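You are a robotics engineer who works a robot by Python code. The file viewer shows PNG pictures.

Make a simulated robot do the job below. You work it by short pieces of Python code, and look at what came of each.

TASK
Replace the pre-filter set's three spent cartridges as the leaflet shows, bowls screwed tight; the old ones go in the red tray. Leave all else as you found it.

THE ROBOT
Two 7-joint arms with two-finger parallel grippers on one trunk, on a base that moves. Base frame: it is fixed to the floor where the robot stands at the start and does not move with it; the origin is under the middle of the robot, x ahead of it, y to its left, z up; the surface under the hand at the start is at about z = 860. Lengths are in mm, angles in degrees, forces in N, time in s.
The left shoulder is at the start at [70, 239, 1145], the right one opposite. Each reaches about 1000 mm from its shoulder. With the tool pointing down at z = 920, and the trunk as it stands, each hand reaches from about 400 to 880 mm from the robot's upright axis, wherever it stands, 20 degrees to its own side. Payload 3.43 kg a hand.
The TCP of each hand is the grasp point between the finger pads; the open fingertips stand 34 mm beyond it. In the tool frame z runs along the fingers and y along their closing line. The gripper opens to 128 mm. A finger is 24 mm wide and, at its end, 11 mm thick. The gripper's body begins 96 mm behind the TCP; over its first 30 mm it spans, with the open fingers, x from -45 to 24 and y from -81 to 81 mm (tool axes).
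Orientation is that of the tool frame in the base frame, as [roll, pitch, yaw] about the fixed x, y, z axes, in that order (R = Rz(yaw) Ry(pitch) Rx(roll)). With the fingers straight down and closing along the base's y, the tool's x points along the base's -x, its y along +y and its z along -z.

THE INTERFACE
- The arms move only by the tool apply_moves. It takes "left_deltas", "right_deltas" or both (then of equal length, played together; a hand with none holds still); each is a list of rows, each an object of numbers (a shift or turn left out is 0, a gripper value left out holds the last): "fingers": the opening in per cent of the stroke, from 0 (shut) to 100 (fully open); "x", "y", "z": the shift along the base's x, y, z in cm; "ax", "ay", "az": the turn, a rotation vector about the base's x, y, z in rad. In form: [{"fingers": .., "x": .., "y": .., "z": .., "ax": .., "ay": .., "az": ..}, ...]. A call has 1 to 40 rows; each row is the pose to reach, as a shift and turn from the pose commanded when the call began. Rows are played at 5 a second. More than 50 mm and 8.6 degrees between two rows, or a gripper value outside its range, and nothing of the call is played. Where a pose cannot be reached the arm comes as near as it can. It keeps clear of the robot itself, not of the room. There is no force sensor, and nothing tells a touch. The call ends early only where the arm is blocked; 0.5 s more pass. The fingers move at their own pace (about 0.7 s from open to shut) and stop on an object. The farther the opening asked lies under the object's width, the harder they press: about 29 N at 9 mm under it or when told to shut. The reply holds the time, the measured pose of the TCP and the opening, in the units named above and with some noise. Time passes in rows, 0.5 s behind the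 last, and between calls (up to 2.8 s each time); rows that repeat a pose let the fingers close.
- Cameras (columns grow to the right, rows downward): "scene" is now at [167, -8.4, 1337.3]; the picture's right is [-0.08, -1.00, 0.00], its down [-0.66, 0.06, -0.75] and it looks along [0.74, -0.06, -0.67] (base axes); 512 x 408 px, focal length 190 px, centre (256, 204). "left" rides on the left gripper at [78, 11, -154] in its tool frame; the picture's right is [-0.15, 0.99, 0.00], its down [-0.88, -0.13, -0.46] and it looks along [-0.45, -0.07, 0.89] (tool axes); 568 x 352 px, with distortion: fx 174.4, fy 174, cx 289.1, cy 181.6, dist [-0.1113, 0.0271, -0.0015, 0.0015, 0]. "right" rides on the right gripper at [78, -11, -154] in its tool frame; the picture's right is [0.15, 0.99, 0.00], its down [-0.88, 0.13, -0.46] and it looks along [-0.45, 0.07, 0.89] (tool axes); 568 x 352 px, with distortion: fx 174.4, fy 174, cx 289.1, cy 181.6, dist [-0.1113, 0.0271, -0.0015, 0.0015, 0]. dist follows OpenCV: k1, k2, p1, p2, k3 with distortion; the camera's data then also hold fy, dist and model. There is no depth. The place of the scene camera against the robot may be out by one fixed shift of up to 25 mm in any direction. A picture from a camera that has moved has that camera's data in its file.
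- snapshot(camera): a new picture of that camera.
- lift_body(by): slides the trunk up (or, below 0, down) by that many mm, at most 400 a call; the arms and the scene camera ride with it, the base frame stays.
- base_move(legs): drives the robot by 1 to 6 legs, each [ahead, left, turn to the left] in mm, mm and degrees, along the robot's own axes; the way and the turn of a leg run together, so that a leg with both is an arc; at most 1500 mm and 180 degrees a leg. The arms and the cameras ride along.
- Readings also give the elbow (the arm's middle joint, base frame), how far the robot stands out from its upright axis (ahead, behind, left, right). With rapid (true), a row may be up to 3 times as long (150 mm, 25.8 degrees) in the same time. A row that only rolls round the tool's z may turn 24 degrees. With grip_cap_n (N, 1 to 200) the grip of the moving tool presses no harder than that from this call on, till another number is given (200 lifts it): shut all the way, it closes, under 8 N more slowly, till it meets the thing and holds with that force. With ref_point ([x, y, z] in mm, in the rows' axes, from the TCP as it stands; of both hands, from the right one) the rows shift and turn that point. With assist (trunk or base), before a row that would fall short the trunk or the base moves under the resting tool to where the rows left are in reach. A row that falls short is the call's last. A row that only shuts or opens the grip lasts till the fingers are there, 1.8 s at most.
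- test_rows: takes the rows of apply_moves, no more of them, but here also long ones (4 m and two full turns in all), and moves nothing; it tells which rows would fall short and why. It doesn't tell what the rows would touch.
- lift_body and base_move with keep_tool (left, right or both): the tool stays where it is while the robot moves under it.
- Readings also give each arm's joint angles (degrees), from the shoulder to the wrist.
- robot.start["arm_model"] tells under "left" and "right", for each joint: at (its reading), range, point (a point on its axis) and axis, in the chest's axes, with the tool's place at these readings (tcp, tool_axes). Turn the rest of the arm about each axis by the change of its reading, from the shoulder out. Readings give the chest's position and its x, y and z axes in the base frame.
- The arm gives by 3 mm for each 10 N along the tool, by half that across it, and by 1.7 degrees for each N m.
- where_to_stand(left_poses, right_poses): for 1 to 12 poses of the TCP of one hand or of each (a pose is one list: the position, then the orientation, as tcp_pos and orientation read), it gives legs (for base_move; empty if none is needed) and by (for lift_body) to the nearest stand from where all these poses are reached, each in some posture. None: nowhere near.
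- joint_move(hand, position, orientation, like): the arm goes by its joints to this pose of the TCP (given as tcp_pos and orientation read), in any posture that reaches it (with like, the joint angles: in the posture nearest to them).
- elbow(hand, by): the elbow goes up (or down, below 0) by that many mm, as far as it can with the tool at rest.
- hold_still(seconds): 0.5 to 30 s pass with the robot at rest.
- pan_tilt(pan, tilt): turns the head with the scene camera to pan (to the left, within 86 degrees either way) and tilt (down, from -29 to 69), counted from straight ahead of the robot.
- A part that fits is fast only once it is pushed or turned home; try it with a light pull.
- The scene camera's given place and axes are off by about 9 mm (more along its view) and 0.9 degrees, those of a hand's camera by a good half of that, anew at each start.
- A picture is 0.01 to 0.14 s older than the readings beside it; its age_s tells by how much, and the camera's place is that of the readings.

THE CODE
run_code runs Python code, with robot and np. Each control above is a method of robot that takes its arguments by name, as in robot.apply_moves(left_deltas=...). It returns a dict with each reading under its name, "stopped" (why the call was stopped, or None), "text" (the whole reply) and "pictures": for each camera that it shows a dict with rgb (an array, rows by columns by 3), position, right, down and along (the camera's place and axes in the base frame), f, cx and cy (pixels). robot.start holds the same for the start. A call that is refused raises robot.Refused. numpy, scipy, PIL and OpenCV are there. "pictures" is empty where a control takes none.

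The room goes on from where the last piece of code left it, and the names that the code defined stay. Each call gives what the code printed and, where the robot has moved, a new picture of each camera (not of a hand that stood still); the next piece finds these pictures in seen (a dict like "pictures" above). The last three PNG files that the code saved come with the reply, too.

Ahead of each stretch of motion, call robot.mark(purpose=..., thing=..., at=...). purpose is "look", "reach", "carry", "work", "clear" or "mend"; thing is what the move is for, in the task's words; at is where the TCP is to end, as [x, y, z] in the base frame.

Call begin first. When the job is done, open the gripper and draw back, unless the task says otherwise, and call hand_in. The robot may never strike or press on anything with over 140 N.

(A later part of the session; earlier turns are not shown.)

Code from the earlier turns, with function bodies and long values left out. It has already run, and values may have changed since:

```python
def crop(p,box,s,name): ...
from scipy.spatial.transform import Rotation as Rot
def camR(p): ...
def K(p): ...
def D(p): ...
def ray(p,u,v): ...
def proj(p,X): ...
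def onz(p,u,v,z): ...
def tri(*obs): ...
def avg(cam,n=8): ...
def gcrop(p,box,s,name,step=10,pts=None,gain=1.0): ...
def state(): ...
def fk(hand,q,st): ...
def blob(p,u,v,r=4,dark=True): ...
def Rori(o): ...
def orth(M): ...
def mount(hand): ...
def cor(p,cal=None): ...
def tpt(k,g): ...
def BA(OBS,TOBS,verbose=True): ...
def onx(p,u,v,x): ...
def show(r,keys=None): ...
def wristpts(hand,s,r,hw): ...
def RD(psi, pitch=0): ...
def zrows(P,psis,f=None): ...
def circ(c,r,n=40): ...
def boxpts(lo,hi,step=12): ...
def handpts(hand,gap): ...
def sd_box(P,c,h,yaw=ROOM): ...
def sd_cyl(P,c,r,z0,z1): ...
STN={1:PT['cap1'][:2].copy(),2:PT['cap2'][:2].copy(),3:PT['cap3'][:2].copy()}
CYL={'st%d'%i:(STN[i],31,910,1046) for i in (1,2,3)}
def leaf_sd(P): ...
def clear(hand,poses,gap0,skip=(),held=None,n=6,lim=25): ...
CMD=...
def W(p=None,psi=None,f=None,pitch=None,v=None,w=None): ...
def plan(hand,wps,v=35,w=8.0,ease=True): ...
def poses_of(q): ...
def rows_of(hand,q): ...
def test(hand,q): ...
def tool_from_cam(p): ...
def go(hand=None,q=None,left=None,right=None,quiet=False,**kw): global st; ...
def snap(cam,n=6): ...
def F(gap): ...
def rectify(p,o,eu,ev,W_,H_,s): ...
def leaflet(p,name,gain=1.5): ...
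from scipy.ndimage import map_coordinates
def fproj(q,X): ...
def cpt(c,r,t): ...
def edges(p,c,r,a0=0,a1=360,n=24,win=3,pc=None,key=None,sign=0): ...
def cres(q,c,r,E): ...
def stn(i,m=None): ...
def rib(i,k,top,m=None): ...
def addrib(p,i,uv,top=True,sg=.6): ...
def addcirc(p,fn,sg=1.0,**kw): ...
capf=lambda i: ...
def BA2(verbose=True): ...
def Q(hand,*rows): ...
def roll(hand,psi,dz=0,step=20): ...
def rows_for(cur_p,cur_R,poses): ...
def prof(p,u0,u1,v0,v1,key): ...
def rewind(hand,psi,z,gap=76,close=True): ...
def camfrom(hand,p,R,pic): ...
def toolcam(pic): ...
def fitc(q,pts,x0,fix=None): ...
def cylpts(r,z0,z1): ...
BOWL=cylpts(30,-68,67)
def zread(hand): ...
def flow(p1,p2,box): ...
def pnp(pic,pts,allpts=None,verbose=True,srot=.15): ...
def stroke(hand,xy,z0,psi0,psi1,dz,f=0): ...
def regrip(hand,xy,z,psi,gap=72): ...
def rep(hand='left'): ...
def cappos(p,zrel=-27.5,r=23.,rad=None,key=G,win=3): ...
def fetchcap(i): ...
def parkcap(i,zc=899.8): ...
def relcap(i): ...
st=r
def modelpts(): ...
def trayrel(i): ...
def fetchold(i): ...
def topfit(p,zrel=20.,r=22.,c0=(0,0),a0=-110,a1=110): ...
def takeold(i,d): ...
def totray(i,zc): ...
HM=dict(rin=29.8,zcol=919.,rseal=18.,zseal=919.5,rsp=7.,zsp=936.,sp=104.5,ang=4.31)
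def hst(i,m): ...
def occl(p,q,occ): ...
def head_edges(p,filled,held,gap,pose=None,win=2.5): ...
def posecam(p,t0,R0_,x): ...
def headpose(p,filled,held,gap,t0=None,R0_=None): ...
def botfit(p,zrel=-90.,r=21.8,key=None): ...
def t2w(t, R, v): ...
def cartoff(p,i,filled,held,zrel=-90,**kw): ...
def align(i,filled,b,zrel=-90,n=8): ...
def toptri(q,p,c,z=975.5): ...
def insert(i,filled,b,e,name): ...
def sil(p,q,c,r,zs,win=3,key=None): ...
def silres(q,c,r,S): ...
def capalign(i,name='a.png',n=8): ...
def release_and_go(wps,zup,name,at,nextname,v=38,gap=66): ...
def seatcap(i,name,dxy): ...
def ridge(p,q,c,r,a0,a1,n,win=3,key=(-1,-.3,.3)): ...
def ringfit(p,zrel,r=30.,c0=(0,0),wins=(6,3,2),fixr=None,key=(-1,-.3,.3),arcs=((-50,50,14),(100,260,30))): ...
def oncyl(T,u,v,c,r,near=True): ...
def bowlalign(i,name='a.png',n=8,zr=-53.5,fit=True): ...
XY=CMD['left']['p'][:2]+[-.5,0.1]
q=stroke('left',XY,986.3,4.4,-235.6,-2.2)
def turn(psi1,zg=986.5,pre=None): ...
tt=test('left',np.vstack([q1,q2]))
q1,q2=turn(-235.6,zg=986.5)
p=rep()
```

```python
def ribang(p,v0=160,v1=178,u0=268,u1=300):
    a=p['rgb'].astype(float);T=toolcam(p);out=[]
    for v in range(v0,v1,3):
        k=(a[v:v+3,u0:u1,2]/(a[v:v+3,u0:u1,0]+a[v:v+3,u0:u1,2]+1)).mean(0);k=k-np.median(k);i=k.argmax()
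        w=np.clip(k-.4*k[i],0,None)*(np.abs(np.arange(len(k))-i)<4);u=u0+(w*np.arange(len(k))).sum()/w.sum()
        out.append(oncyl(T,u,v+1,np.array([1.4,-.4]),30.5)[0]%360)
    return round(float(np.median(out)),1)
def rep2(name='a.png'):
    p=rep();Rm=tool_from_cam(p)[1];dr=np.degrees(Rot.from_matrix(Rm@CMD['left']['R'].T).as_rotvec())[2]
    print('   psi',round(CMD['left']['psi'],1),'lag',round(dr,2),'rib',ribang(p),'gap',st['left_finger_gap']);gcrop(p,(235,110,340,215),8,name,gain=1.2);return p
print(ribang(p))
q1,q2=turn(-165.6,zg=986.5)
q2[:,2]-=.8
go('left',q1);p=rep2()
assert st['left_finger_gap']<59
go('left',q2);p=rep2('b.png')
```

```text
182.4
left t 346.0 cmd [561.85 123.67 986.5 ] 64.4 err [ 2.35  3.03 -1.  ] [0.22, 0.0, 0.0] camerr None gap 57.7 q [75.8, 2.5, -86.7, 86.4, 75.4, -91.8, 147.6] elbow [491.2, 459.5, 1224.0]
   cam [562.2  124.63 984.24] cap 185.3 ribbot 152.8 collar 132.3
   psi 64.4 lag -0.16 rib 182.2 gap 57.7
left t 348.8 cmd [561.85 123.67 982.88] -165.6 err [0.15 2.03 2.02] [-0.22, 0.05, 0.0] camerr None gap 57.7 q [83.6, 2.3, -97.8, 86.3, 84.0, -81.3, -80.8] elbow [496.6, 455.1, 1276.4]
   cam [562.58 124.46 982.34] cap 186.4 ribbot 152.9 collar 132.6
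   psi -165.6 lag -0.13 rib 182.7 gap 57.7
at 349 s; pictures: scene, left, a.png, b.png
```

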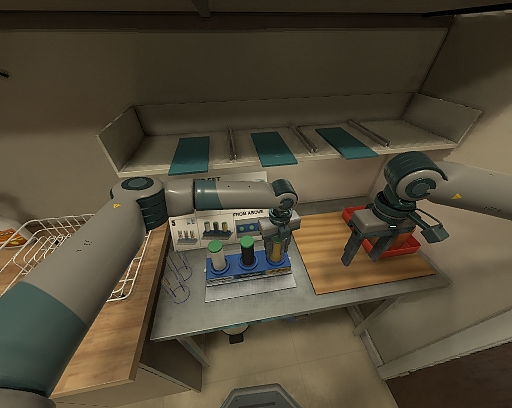

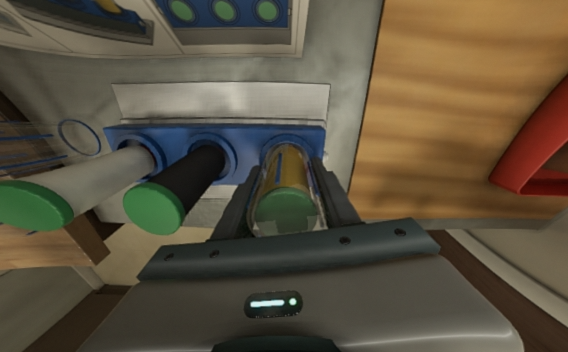

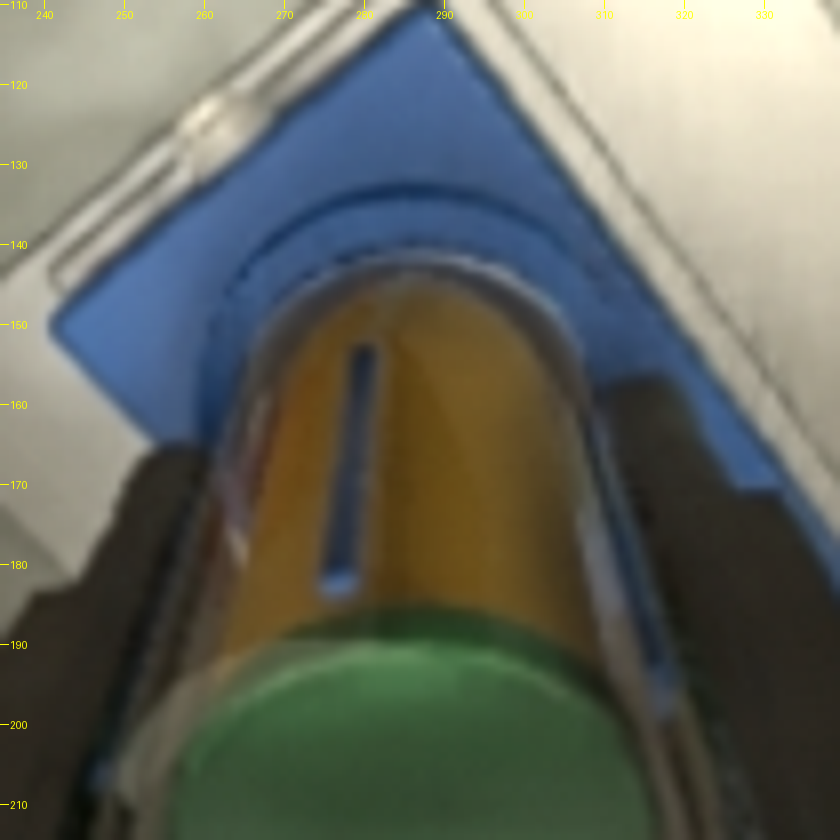

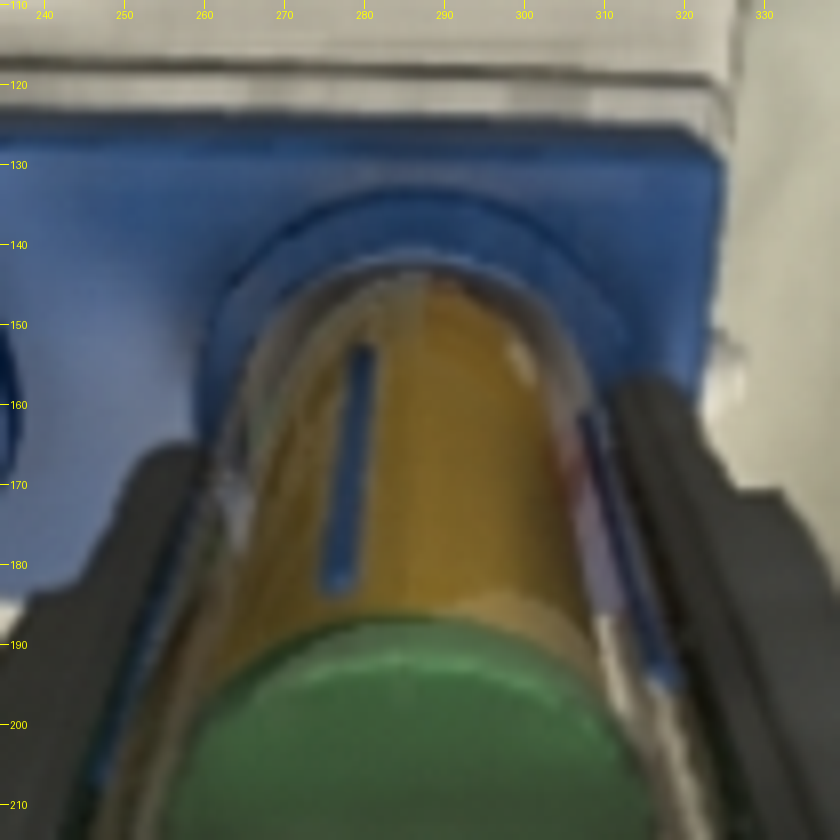

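```python
def nudge(psi,step=9):
    c=CMD['left'];d=psi-c['psi'];go('left',roll('left',psi,dz=d/120,step=step),quiet=True);return rep2()
p=nudge(-190.6)
if ribang(p)<185.5: p=nudge(-208.6)
```

```text
code34:4: RuntimeWarning: invalid value encountered in scalar divide
  return v0+.5+(w*np.arange(len(g))).sum()/w.sum()
   cam [562.86 125.   981.5 ] cap 185.7 ribbot nan collar 131.5
   psi -190.6 lag 0.48 rib 192.9 gap 56.6
at 350 s; pictures: scene, left, a.png
```

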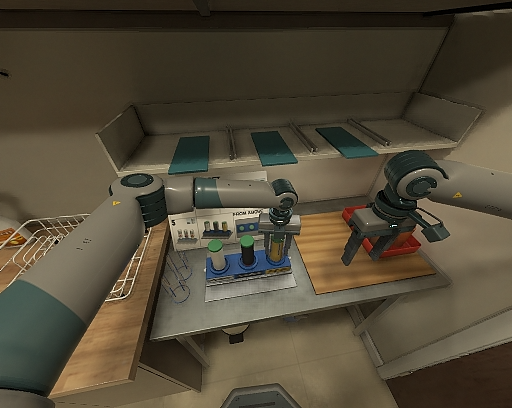

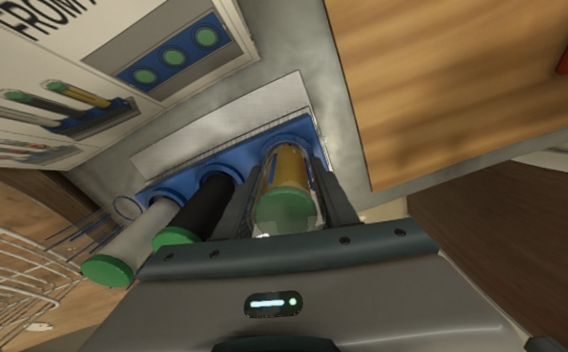

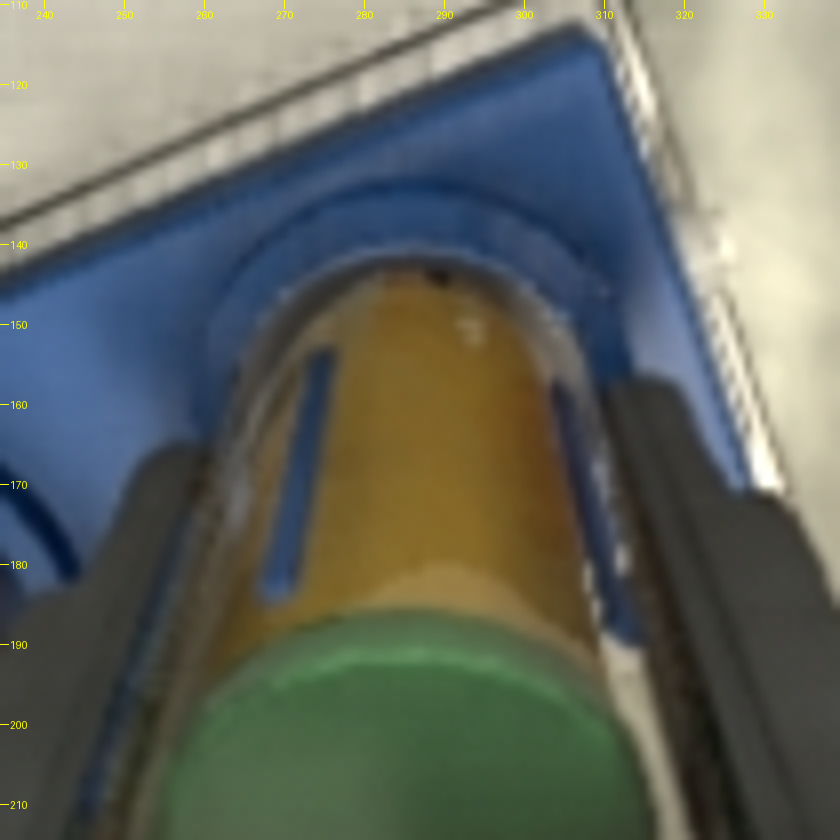

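```python
def bowlang(p,guess):
    """world angle of the near rib, from rays through the rib met with the bowl's cylinder"""
    T=toolcam(p);a=p['rgb'].astype(float);k=a[...,2]/(a[...,0]+a[...,2]+1);c=np.array([1.4,-.4]);res=[]
    zs=np.linspace(2,38,19)
    for g in guess:
        an=np.arange(g-14,g+14.1,.25);sc=[]
        for t_ in np.radians(an):
            u=fproj(T,np.c_[c[0]+30.5*np.cos(t_)+0*zs,c[1]+30.5*np.sin(t_)+0*zs,zs]);sc.append(map_coordinates(k,(u[:,1],u[:,0]),order=1).mean())
        sc=np.array(sc);sc-=np.median(sc);i=sc.argmax();w=np.clip(sc-.5*sc[i],0,None)*(np.abs(an-an[i])<7);res.append((w*an).sum()/w.sum())
    Rm=tool_from_cam(p)[1];psi=CMD['left']['psi']+np.degrees(Rot.from_matrix(Rm@CMD['left']['R'].T).as_rotvec())[2]
    return np.round(res,1),np.round((np.array(res)+psi)%60,1)
print(bowlang(p,(193,133)))
p=nudge(-205.6,step=7.5);print(bowlang(p,(207,147)))
```

```text
(array([193. , 133.2]), array([2.9, 3.1]))
   cam [560.87 125.78 982.35] cap 185.4 ribbot 154.0 collar 130.9
   psi -205.6 lag 1.92 rib 151.7 gap 58.0
(array([208.5, 147. ]), array([4.8, 3.3]))
at 351 s; pictures: scene, left, a.png
```

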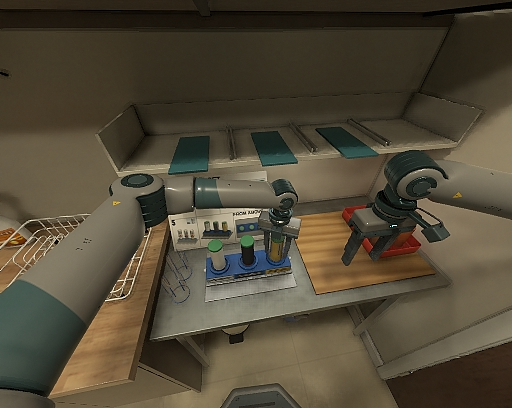

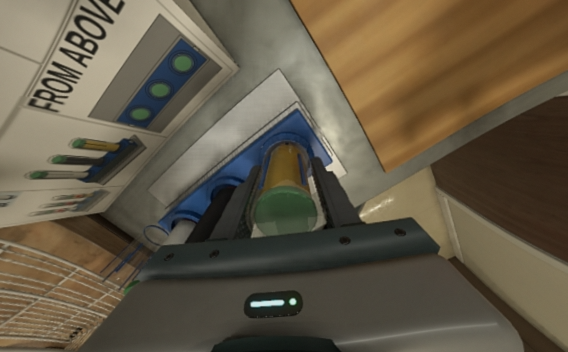

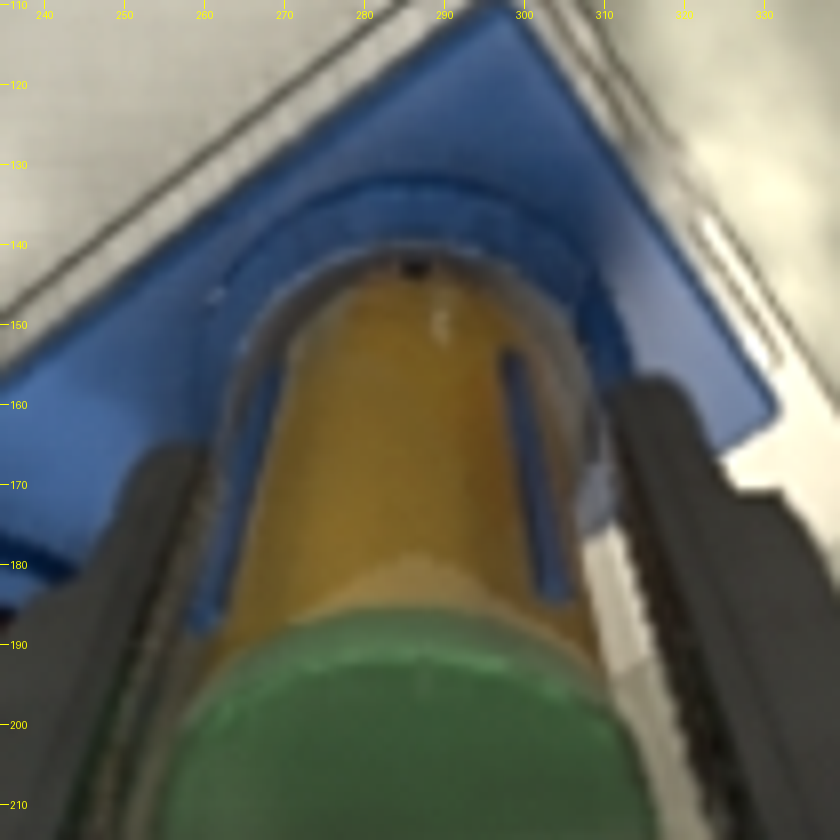

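```python
robot.mark(purpose='work',thing='light pull on the right bowl',at=[563,126,984])
pa=p;go('left',Q('left',dict(dz=2.5),dict(dz=2.5)));p=rep2()
print(flow(pa,p,(225,115,262,150)),flow(pa,p,(290,148,310,190)))
CYL['st3']=(STN[3],31.5,910,1049)
def leave(nxt,i,gap=76):
    c=CMD['left'];z=c['p'][2]-2;xy=c['p'][:2]
    q0=Q('left',dict(z=z,f=F(gap)),dict())
    q1=stroke('left',xy,z,c['psi'],4.4,8,F(gap))
    sv=dict(c);CMD['left'].update(p=q1[-1,:3].copy(),psi=4.4,f=F(gap))
    ql=plan('left',nxt,v=42);CMD['left']=sv
    print(clear('left',poses_of(np.vstack([q0,q1,ql])),gap),test('left',np.vstack([q0,q1,ql])),len(ql))
    return np.vstack([q0,q1]),ql
q0,ql=leave([W([505,127,1012],v=28),W([455,250,1062],f=F(80)),W([470,440,1068]),W([477,469,1030],v=30),W([477,469,960],v=30),W([477,469,925.3],v=18)],3)
print(ql[:,:3])
```

```text
left t 351.4 cmd [561.85 123.67 987.55] -205.6 err [-0.95  4.23 -5.95] [0.17, 0.36, 1.4] camerr None gap 57.7 q [84.7, 2.1, -99.2, 86.5, 85.3, -80.4, -119.0] elbow [494.5, 450.7, 1276.3]
   cam [560.76 125.04 981.48] cap 185.3 ribbot 154.5 collar 131.0
   psi -205.6 lag 1.43 rib 151.7 gap 57.7
[0.49000000953674316, 0.15000000596046448] [-0.009999999776482582, 0.11999999731779099]
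{('body', 'st3'): (21.5, 0), ('finger', 'st3'): (3.3, 9), ('wrist', 'teal2'): (22.3, 11), ('finger', 'pk2'): (5.3, 29), ('body', 'pk2'): (17.3, 29)} every row is in reach 18
[[ 545.91  123.9   997.14]
 [ 519.8   125.35 1005.26]
 [ 499.39  129.27 1015.48]
 [ 480.23  154.47 1031.7 ]
 [ 465.24  192.1  1047.88]
 [ 456.15  233.06 1059.68]
 [ 455.37  272.54 1063.3 ]
 [ 457.49  315.75 1065.2 ]
 [ 460.81  359.27 1066.6 ]
 [ 464.91  400.81 1067.55]
 [ 469.    433.49 1067.98]
 [ 473.66  456.91 1057.29]
 [ 477.    469.   1029.04]
 [ 477.    469.    999.83]
 [ 477.    469.    970.06]
 [ 477.    469.    948.25]
 [ 477.    469.    931.27]
 [ 477.    469.    925.3 ]]
at 351 s; pictures: scene, a.png
```

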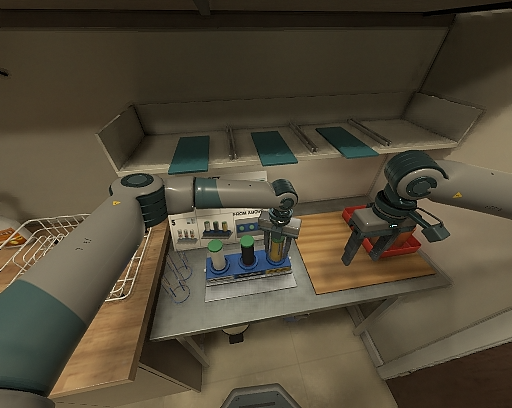

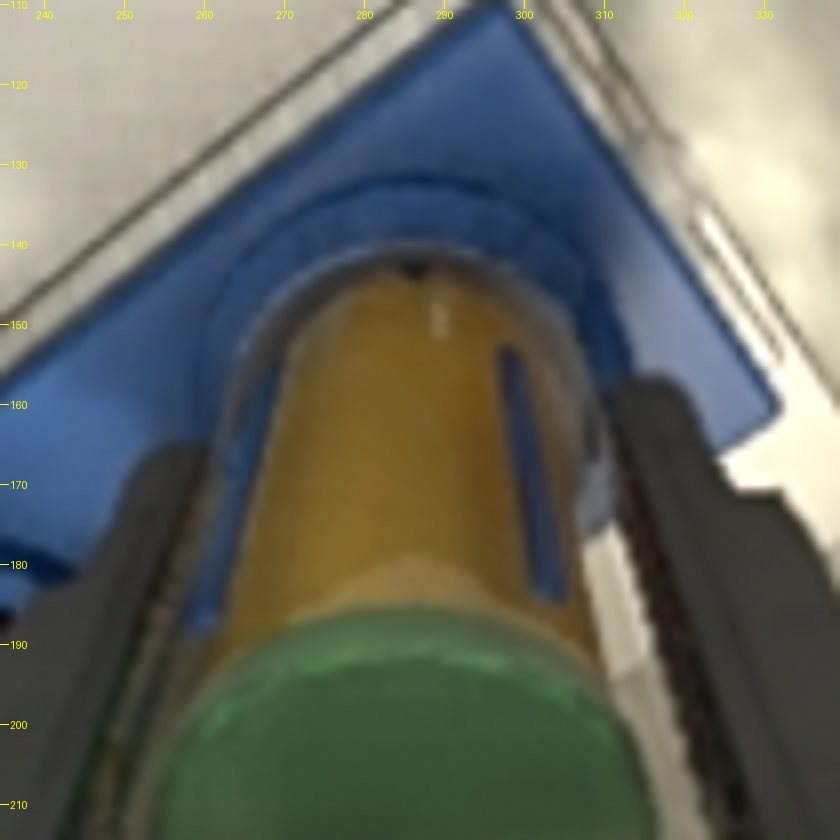

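```python
q0,ql=leave([W([505,126,1012],v=28),W([455,250,1062],f=F(80)),W([470,440,1068]),W([477.3,467.8,1030],v=30),W([477.3,467.8,960],v=30),W([477.3,467.8,925.6],v=18)],3,gap=80)
robot.mark(purpose='clear',thing='right bowl',at=[562,125,993])
go('left',q0,quiet=True)
robot.mark(purpose='reach',thing='bowl for the middle station',at=[477,472,923])
go('left',ql)
p=snap('left',8);x,E,m=ringfit(p,-53.5,c0=(1,-1));print(tool_from_cam(p)[0],x,len(E),m)
gcrop(p,(225,110,350,235),7,'a.png',gain=1.3,pts=E[:,:2])
s=snap('scene',8);gcrop(s,(185,215,295,285),9,'b.png')
```

```text
{('body', 'st3'): (21.5, 0), ('finger', 'st3'): (5.3, 9), ('wrist', 'teal2'): (22.3, 11), ('finger', 'pk2'): (4.1, 29), ('body', 'pk2'): (17.6, 29)} every row is in reach 18
left t 359.1 cmd [477.3 467.8 925.6] 4.4 err [ 1.5  0.8 -0.9] [0.01, -0.1, 0.1] camerr None gap 79.7 q [70.0, 50.0, -93.0, 121.8, 68.9, -81.5, 78.1] elbow [349.4, 779.2, 1224.5]
[479.09 467.95 923.74] [-0.72  2.3  29.68] 44 0.10171961031183085
at 359 s; pictures: scene, left, a.png, b.png
```

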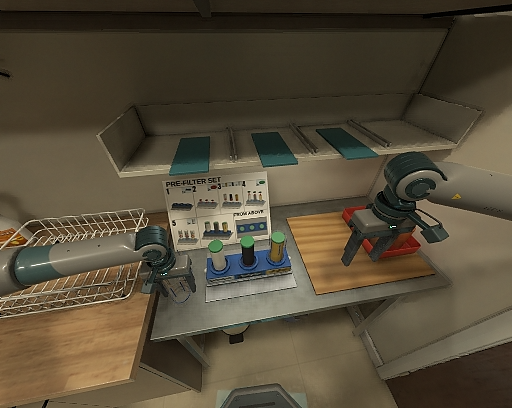

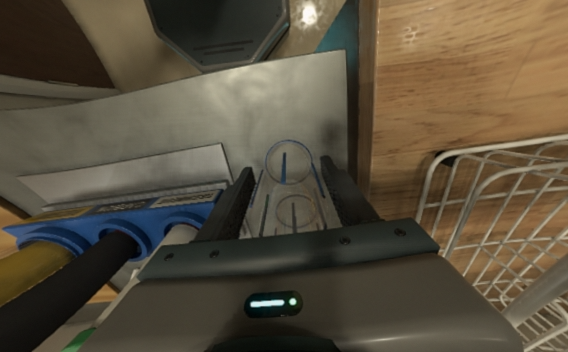

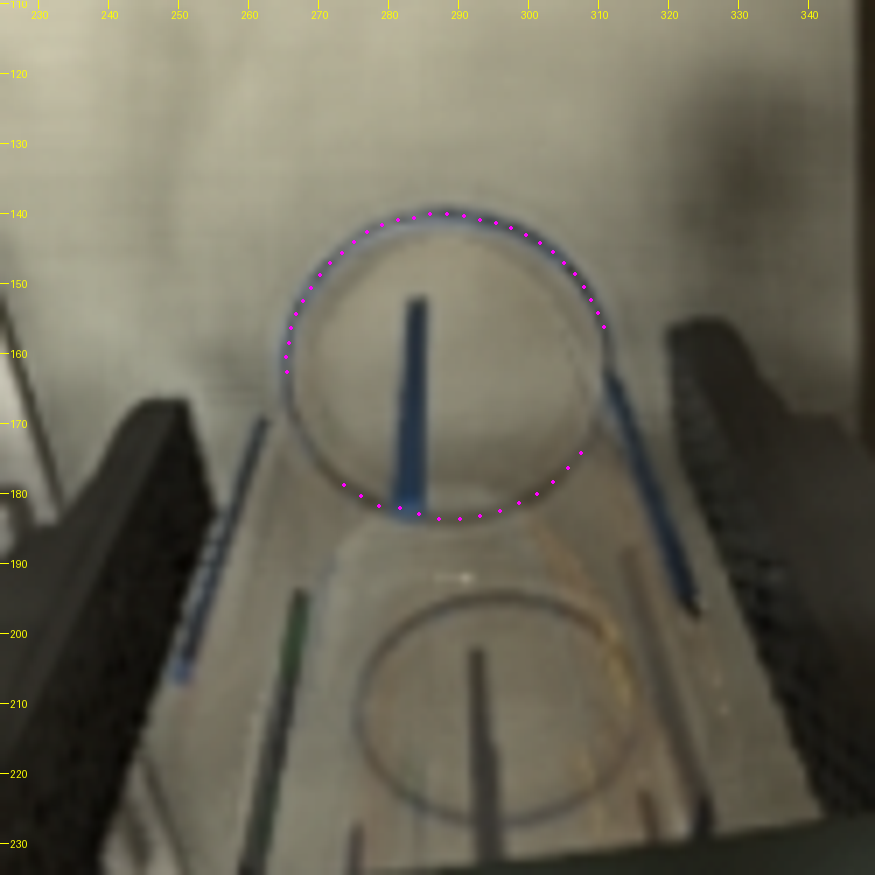

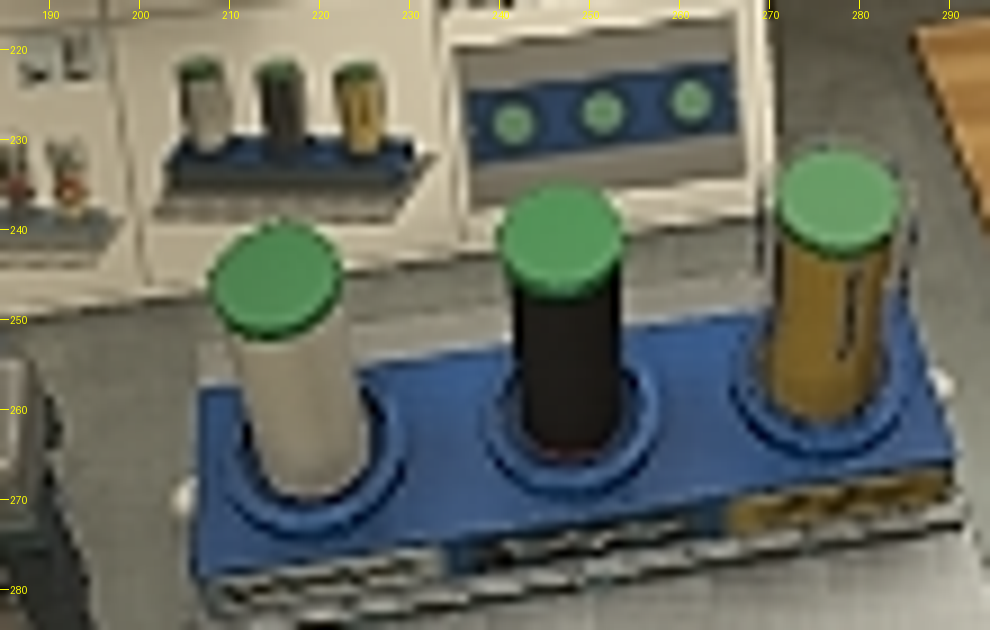

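```python
def gripbowl(x,dz):
    d=RD(4.4,0)[:2,:2]@np.diag([-1,1])@np.array([x[0]-1.4,x[1]+.4])
    go('left',Q('left',dict(p=CMD['left']['p']+[d[0]*.85,d[1]*.85,dz]),dict(f=F(74)),dict(f=F(68))))
    p=snap('left',8);x,E,m=ringfit(p,-53.5,c0=(1,-1));print(tool_from_cam(p)[0],x,len(E),m)
    if abs(x[1]+.4)<1.6 and abs(x[0]-1.4)<1.5:
        go('left',Q('left',dict(f=F(60)),dict(f=0),dict()))
        p=snap('left',8);x,E,m=ringfit(p,-53.5,c0=(1,-1));print(tool_from_cam(p)[0],x,len(E),m)
    gcrop(p,(225,110,350,235),7,'a.png',gain=1.3,pts=E[:,:2]);return x
x=gripbowl(x,-.3)
CYL.pop('pk2');RING=x.copy();x0,y0=CMD['left']['p'][:2]
tx=hst(2,HM)-[RING[0]-.3,2.1]
ql=plan('left',[W([x0,y0,955],v=22),W([x0-8,445,1035]),W([470,360,1110]),W([505,265,1130]),W([542,232,1126],v=28),W([*tx,1114],v=10)],v=42)
print(clear('left',poses_of(ql),58,held=BOWL));tt=test('left',ql);print(tt,len(ql))
```

```text
left t 360.0 cmd [475.33 469.95 925.3 ] 4.4 err [ 0.47  1.85 -2.  ] [0.11, -0.09, 0.1] camerr None gap 67.7 q [69.8, 50.4, -93.1, 122.2, 68.7, -81.5, 78.2] elbow [351.2, 779.9, 1224.2]
[474.94 470.31 922.8 ] [ 2.53  0.03 29.85] 44 0.08451008174784588
left t 361.2 cmd [475.33 469.95 925.3 ] 4.4 err [ 0.37  1.65 -1.7 ] [0.13, -0.39, 0.0] camerr None gap 57.7 q [69.8, 50.4, -93.1, 122.4, 68.4, -81.4, 78.4] elbow [348.7, 779.8, 1220.7]
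[474.94 470.41 923.11] [ 2.42 -0.36 29.85] 44 0.12805433225545035
{('held', 'table'): (10.4, 0), ('held', 'pk1'): (18.6, 0), ('held', 'st1'): (24.3, 7), ('held', 'st2'): (9.9, 13)}
every row is in reach 14
at 361 s; pictures: scene, left, a.png
```

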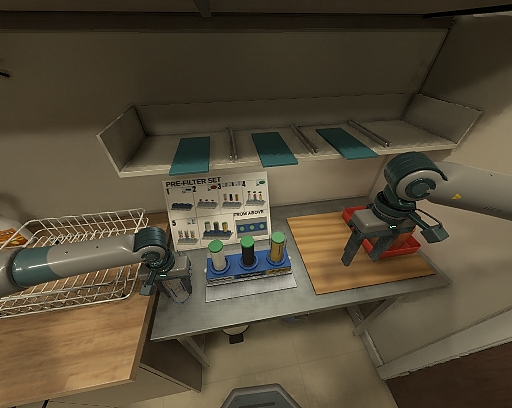

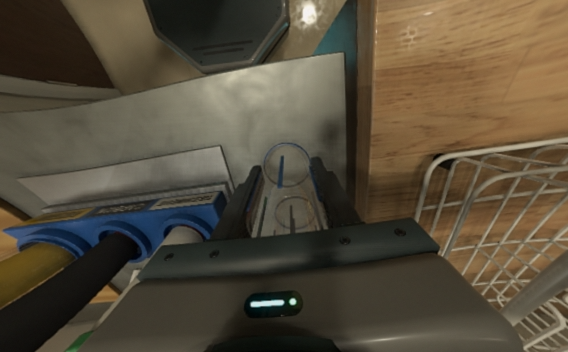

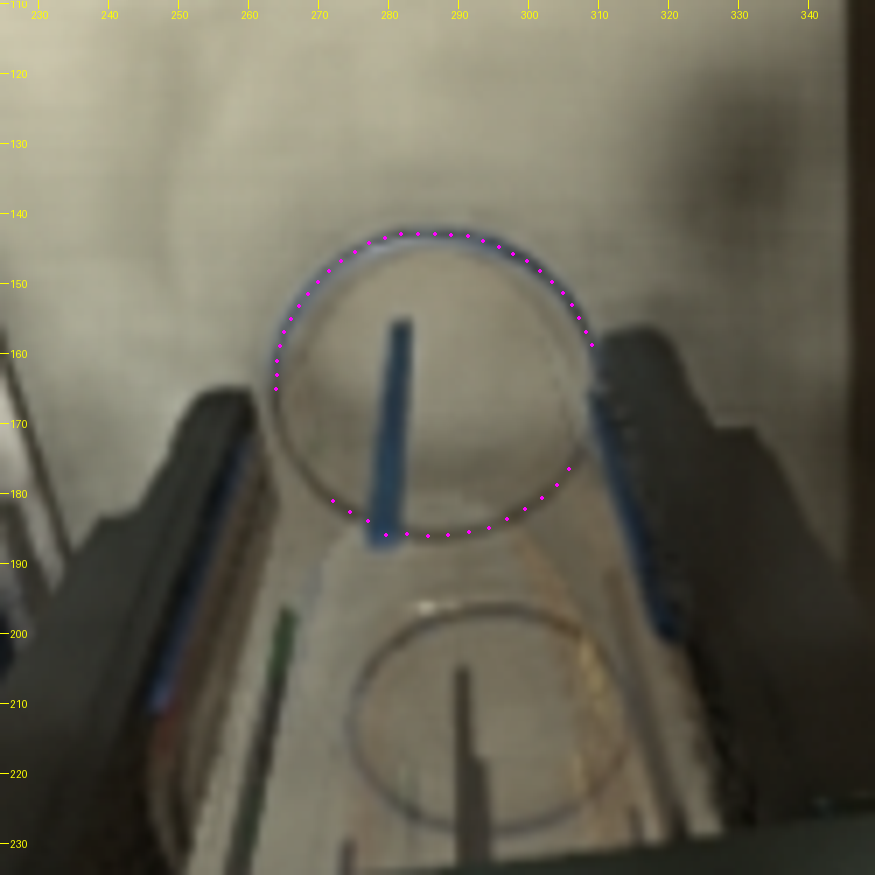

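```python
robot.mark(purpose='carry',thing='bowl over the black cartridge',at=[555,230,988])
go('left',ql)
e,t,p=bowlalign(2)
```

```text
left t 365.4 cmd [ 554.07  228.16 1114.  ] 4.4 err [-0.77  2.84 -0.4 ] [0.21, -0.08, 0.1] camerr None gap 57.7 q [89.6, 16.8, -85.1, 102.5, 90.3, -94.8, 90.1] elbow [489.7, 564.8, 1325.8]
hand [ 553.02  231.46 1111.32] tilt [0.01 0.12] ring [ 2.31 -0.39 29.79] rim [ 555.48  231.42 1045.32] err [-0.71  1.16] fit 0.15 [(1, 18), (2, 20), (3, 13)]
at 365 s; pictures: scene, left, a.png
```

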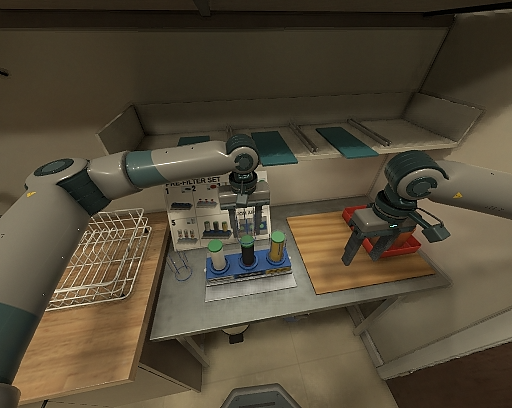

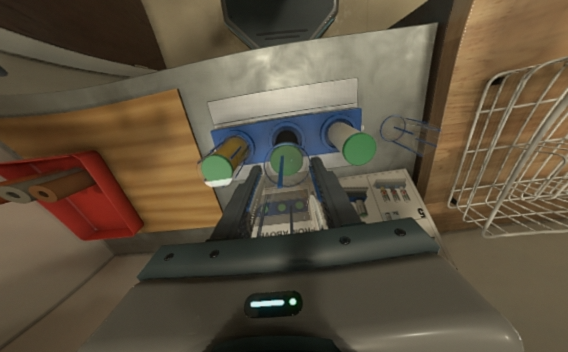

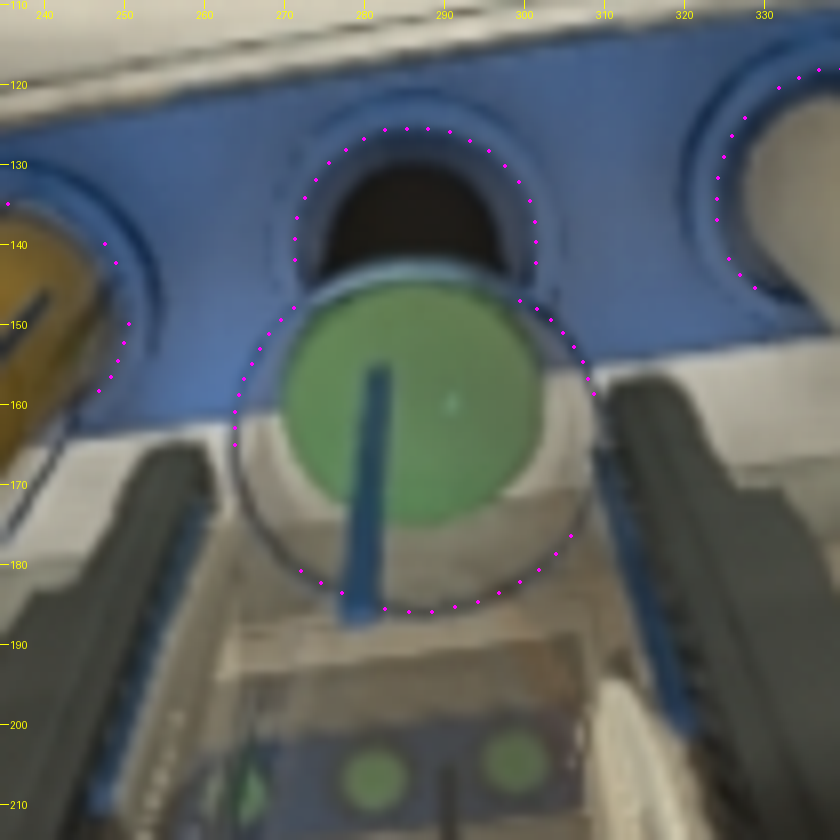

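```python
P=CMD['left']['p']+[0,-1.0,0]
ql=plan('left',[W([P[0],P[1],1110],v=4),W([P[0],P[1],1092],v=6),W([P[0],P[1],1015],v=16),W([P[0],P[1],999],v=8)])
go('left',ql)
e,t,p=bowlalign(2,fit=False)
```

```text
left t 368.2 cmd [554.07 227.16 999.  ] 4.4 err [ 1.13  2.64 -1.3 ] [0.21, -0.08, 0.1] camerr None gap 57.7 q [80.7, 16.4, -91.4, 100.4, 80.2, -87.7, 88.8] elbow [482.3, 560.9, 1253.6]
hand [554.99 229.52 995.92] tilt [0.02 0.13] ring [ 2.42 -0.36 29.85] rim [557.46 229.49 929.92] err [ 1.27 -0.77] fit 0.179 [(1, 21), (2, 17), (3, 14)]
at 368 s; pictures: scene, left, a.png
```

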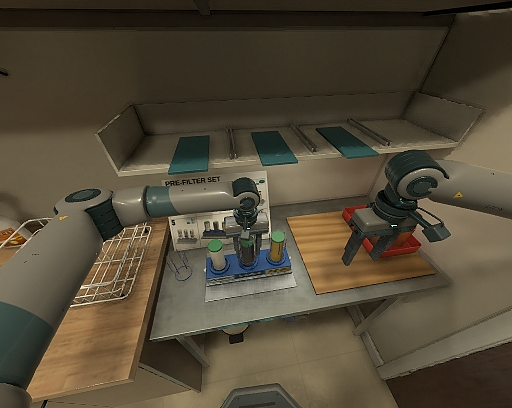

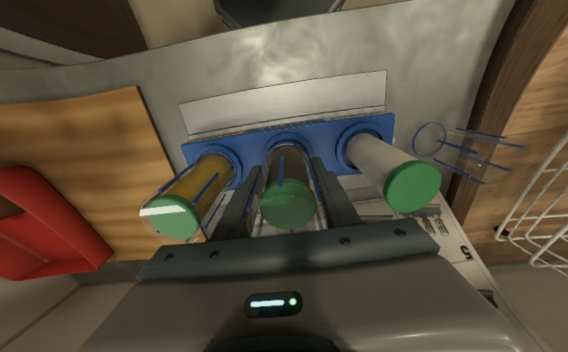

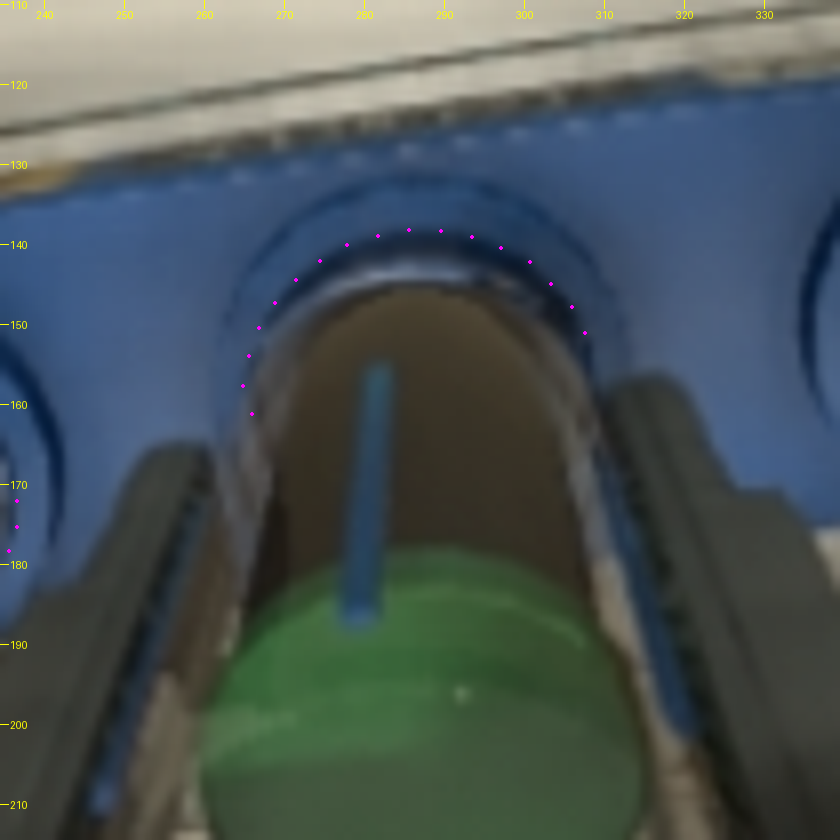

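```python
P=CMD['left']['p']+[-.9,.7,0]
go('left',Q('left',dict(p=P+[0,0,-1.5]),dict(z=995),dict(z=992.5),dict(z=990),dict(z=988),dict(z=986.5)))
e,t,p=bowlalign(2,fit=False);p=rep2('b.png')
```

```text
left t 369.7 cmd [553.17 227.86 986.5 ] 4.4 err [0.43 1.94 1.7 ] [0.11, -0.09, 0.1] camerr None gap 57.7 q [79.9, 16.6, -91.8, 100.4, 79.2, -87.1, 88.7] elbow [483.5, 562.1, 1248.7]
hand [554.61 230.35 988.01] tilt [ 0.05 -0.11] ring [ 2.42 -0.36 29.85] rim [557.11 230.06 922.01] err [ 0.92 -0.2 ] fit 0.208 [(1, 21), (2, 17), (3, 21)]
   cam [554.23 230.11 988.46] cap 184.7 ribbot 155.2 collar 132.7
   psi 4.4 lag 0.07 rib 178.8 gap 57.7
at 370 s; pictures: scene, left, a.png, b.png
```

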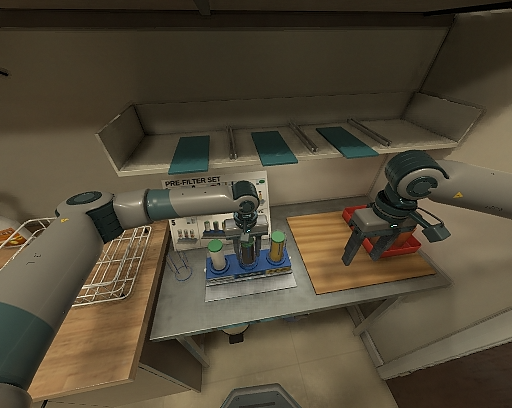

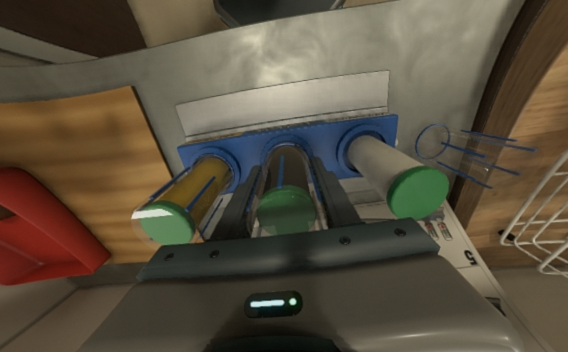

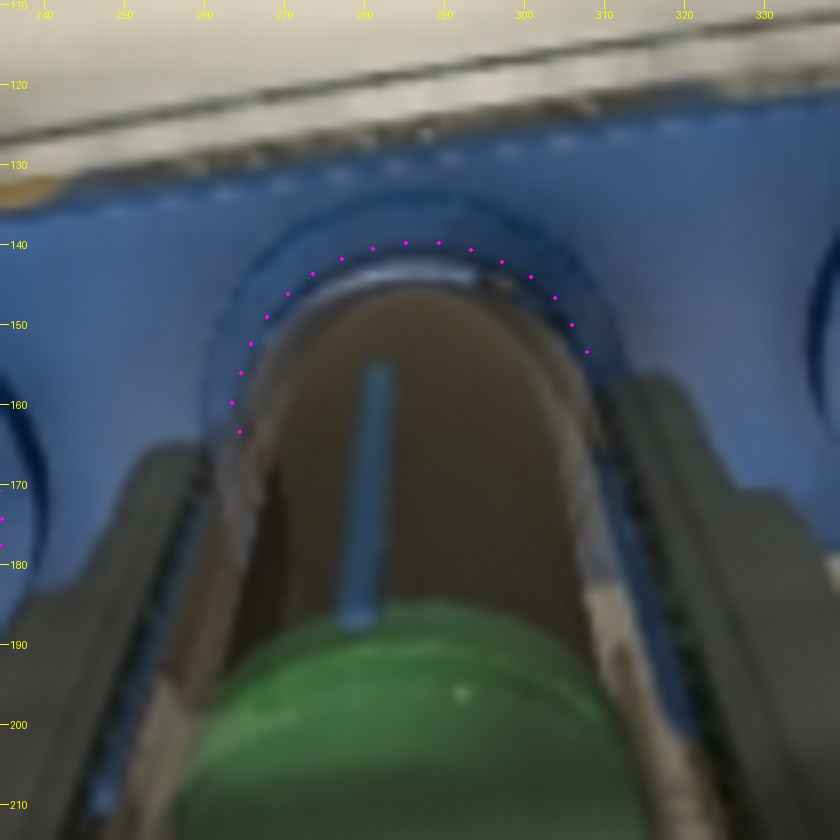

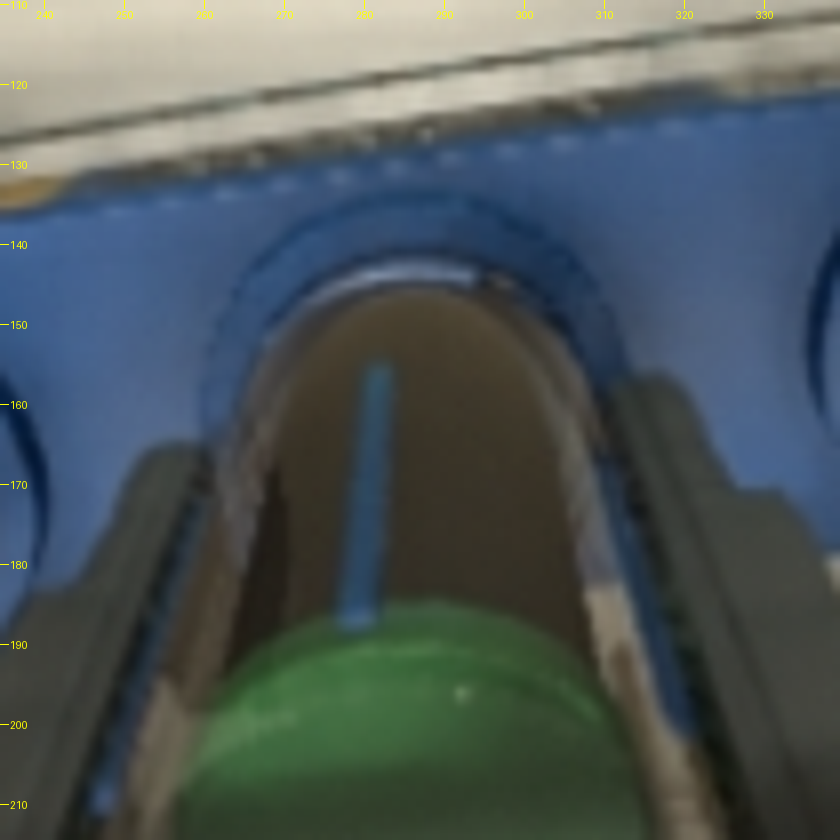

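```python
XY=CMD['left']['p'][:2]+[.6,0.1]
q=stroke('left',XY,986.3,4.4,-235.6,-2.2)
tt=test('left',q);print(tt,clear('left',poses_of(q),58,skip=('st2',)));assert 'every' in tt
robot.mark(purpose='work',thing='screw the middle bowl on',at=[555,230,985])
go('left',q)
p=rep2()
```

```text
every row is in reach {}
left t 372.6 cmd [553.77 227.96 984.1 ] -235.6 err [3.03 0.84 2.7 ] [0.0, -0.0, 0.2] camerr None gap 57.7 q [86.8, 15.5, -102.0, 99.6, 84.5, -77.8, -150.3] elbow [491.5, 556.6, 1298.7]
   cam [557.01 228.09 985.72] cap 185.8 ribbot 155.7 collar 133.4
   psi -235.6 lag 0.12 rib 179.0 gap 57.7
at 373 s; pictures: scene, left, a.png
```

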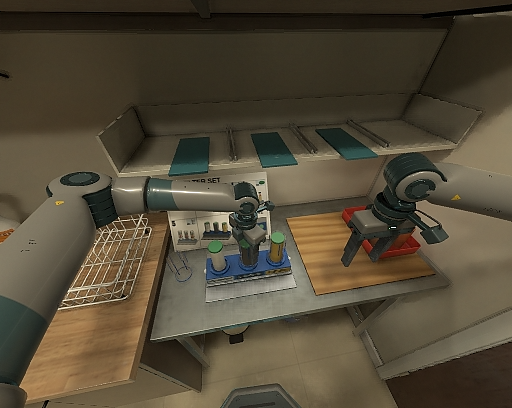

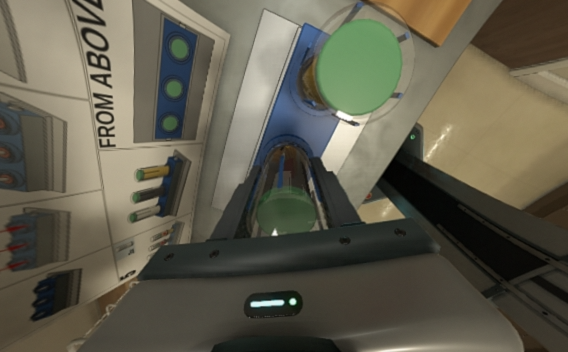

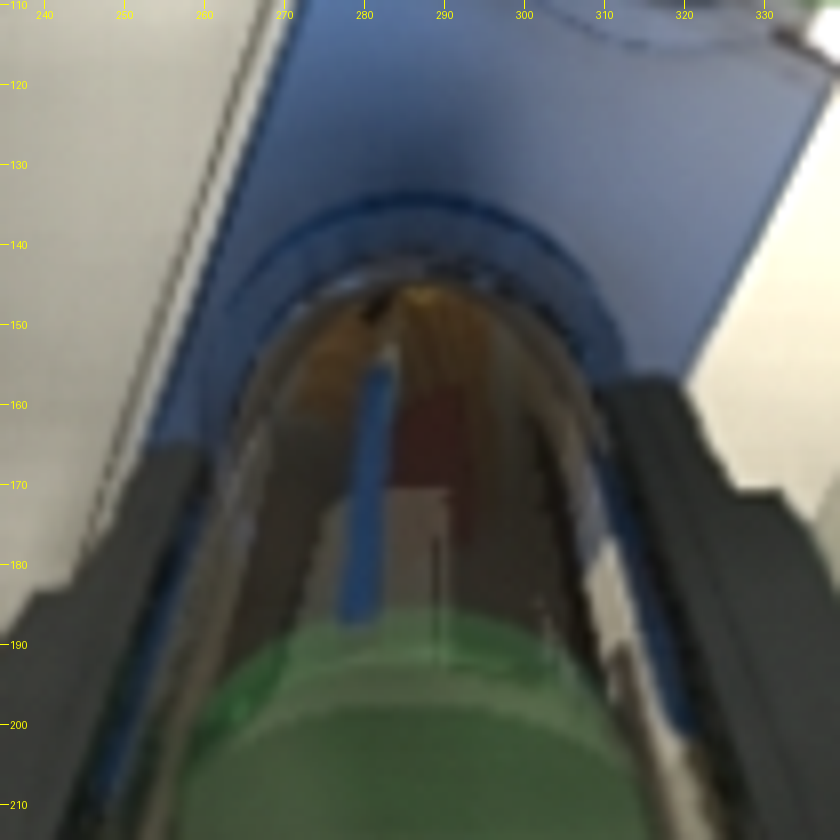

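```python
XY=XY+[.4,-.2]
for k in range(2):
    q1,q2=turn(-235.6,zg=986.8);q2[:,2]-=.6
    go('left',q1,quiet=True);p=rep2('a.png')
    assert 56<st['left_finger_gap']<59
    go('left',q2,quiet=True);p=rep2('b.png')
    assert abs(ribang(p)-180)<5
```

```text
cam [555.83 230.43 984.99] cap 185.3 ribbot 154.5 collar 132.5
   psi 64.4 lag -0.15 rib 179.3 gap 57.7
   cam [556.29 229.47 982.74] cap 186.9 ribbot 154.8 collar 133.0
   psi -235.6 lag -0.1 rib 179.7 gap 57.7
   cam [555.38 229.96 985.67] cap 185.6 ribbot 153.8 collar 132.9
   psi 64.4 lag -0.02 rib 179.4 gap 57.7
   cam [554.66 229.75 983.31] cap 186.9 ribbot 153.8 collar 133.2
   psi -235.6 lag -0.2 rib 179.8 gap 57.7
at 389 s; pictures: scene, left, a.png, b.png
```

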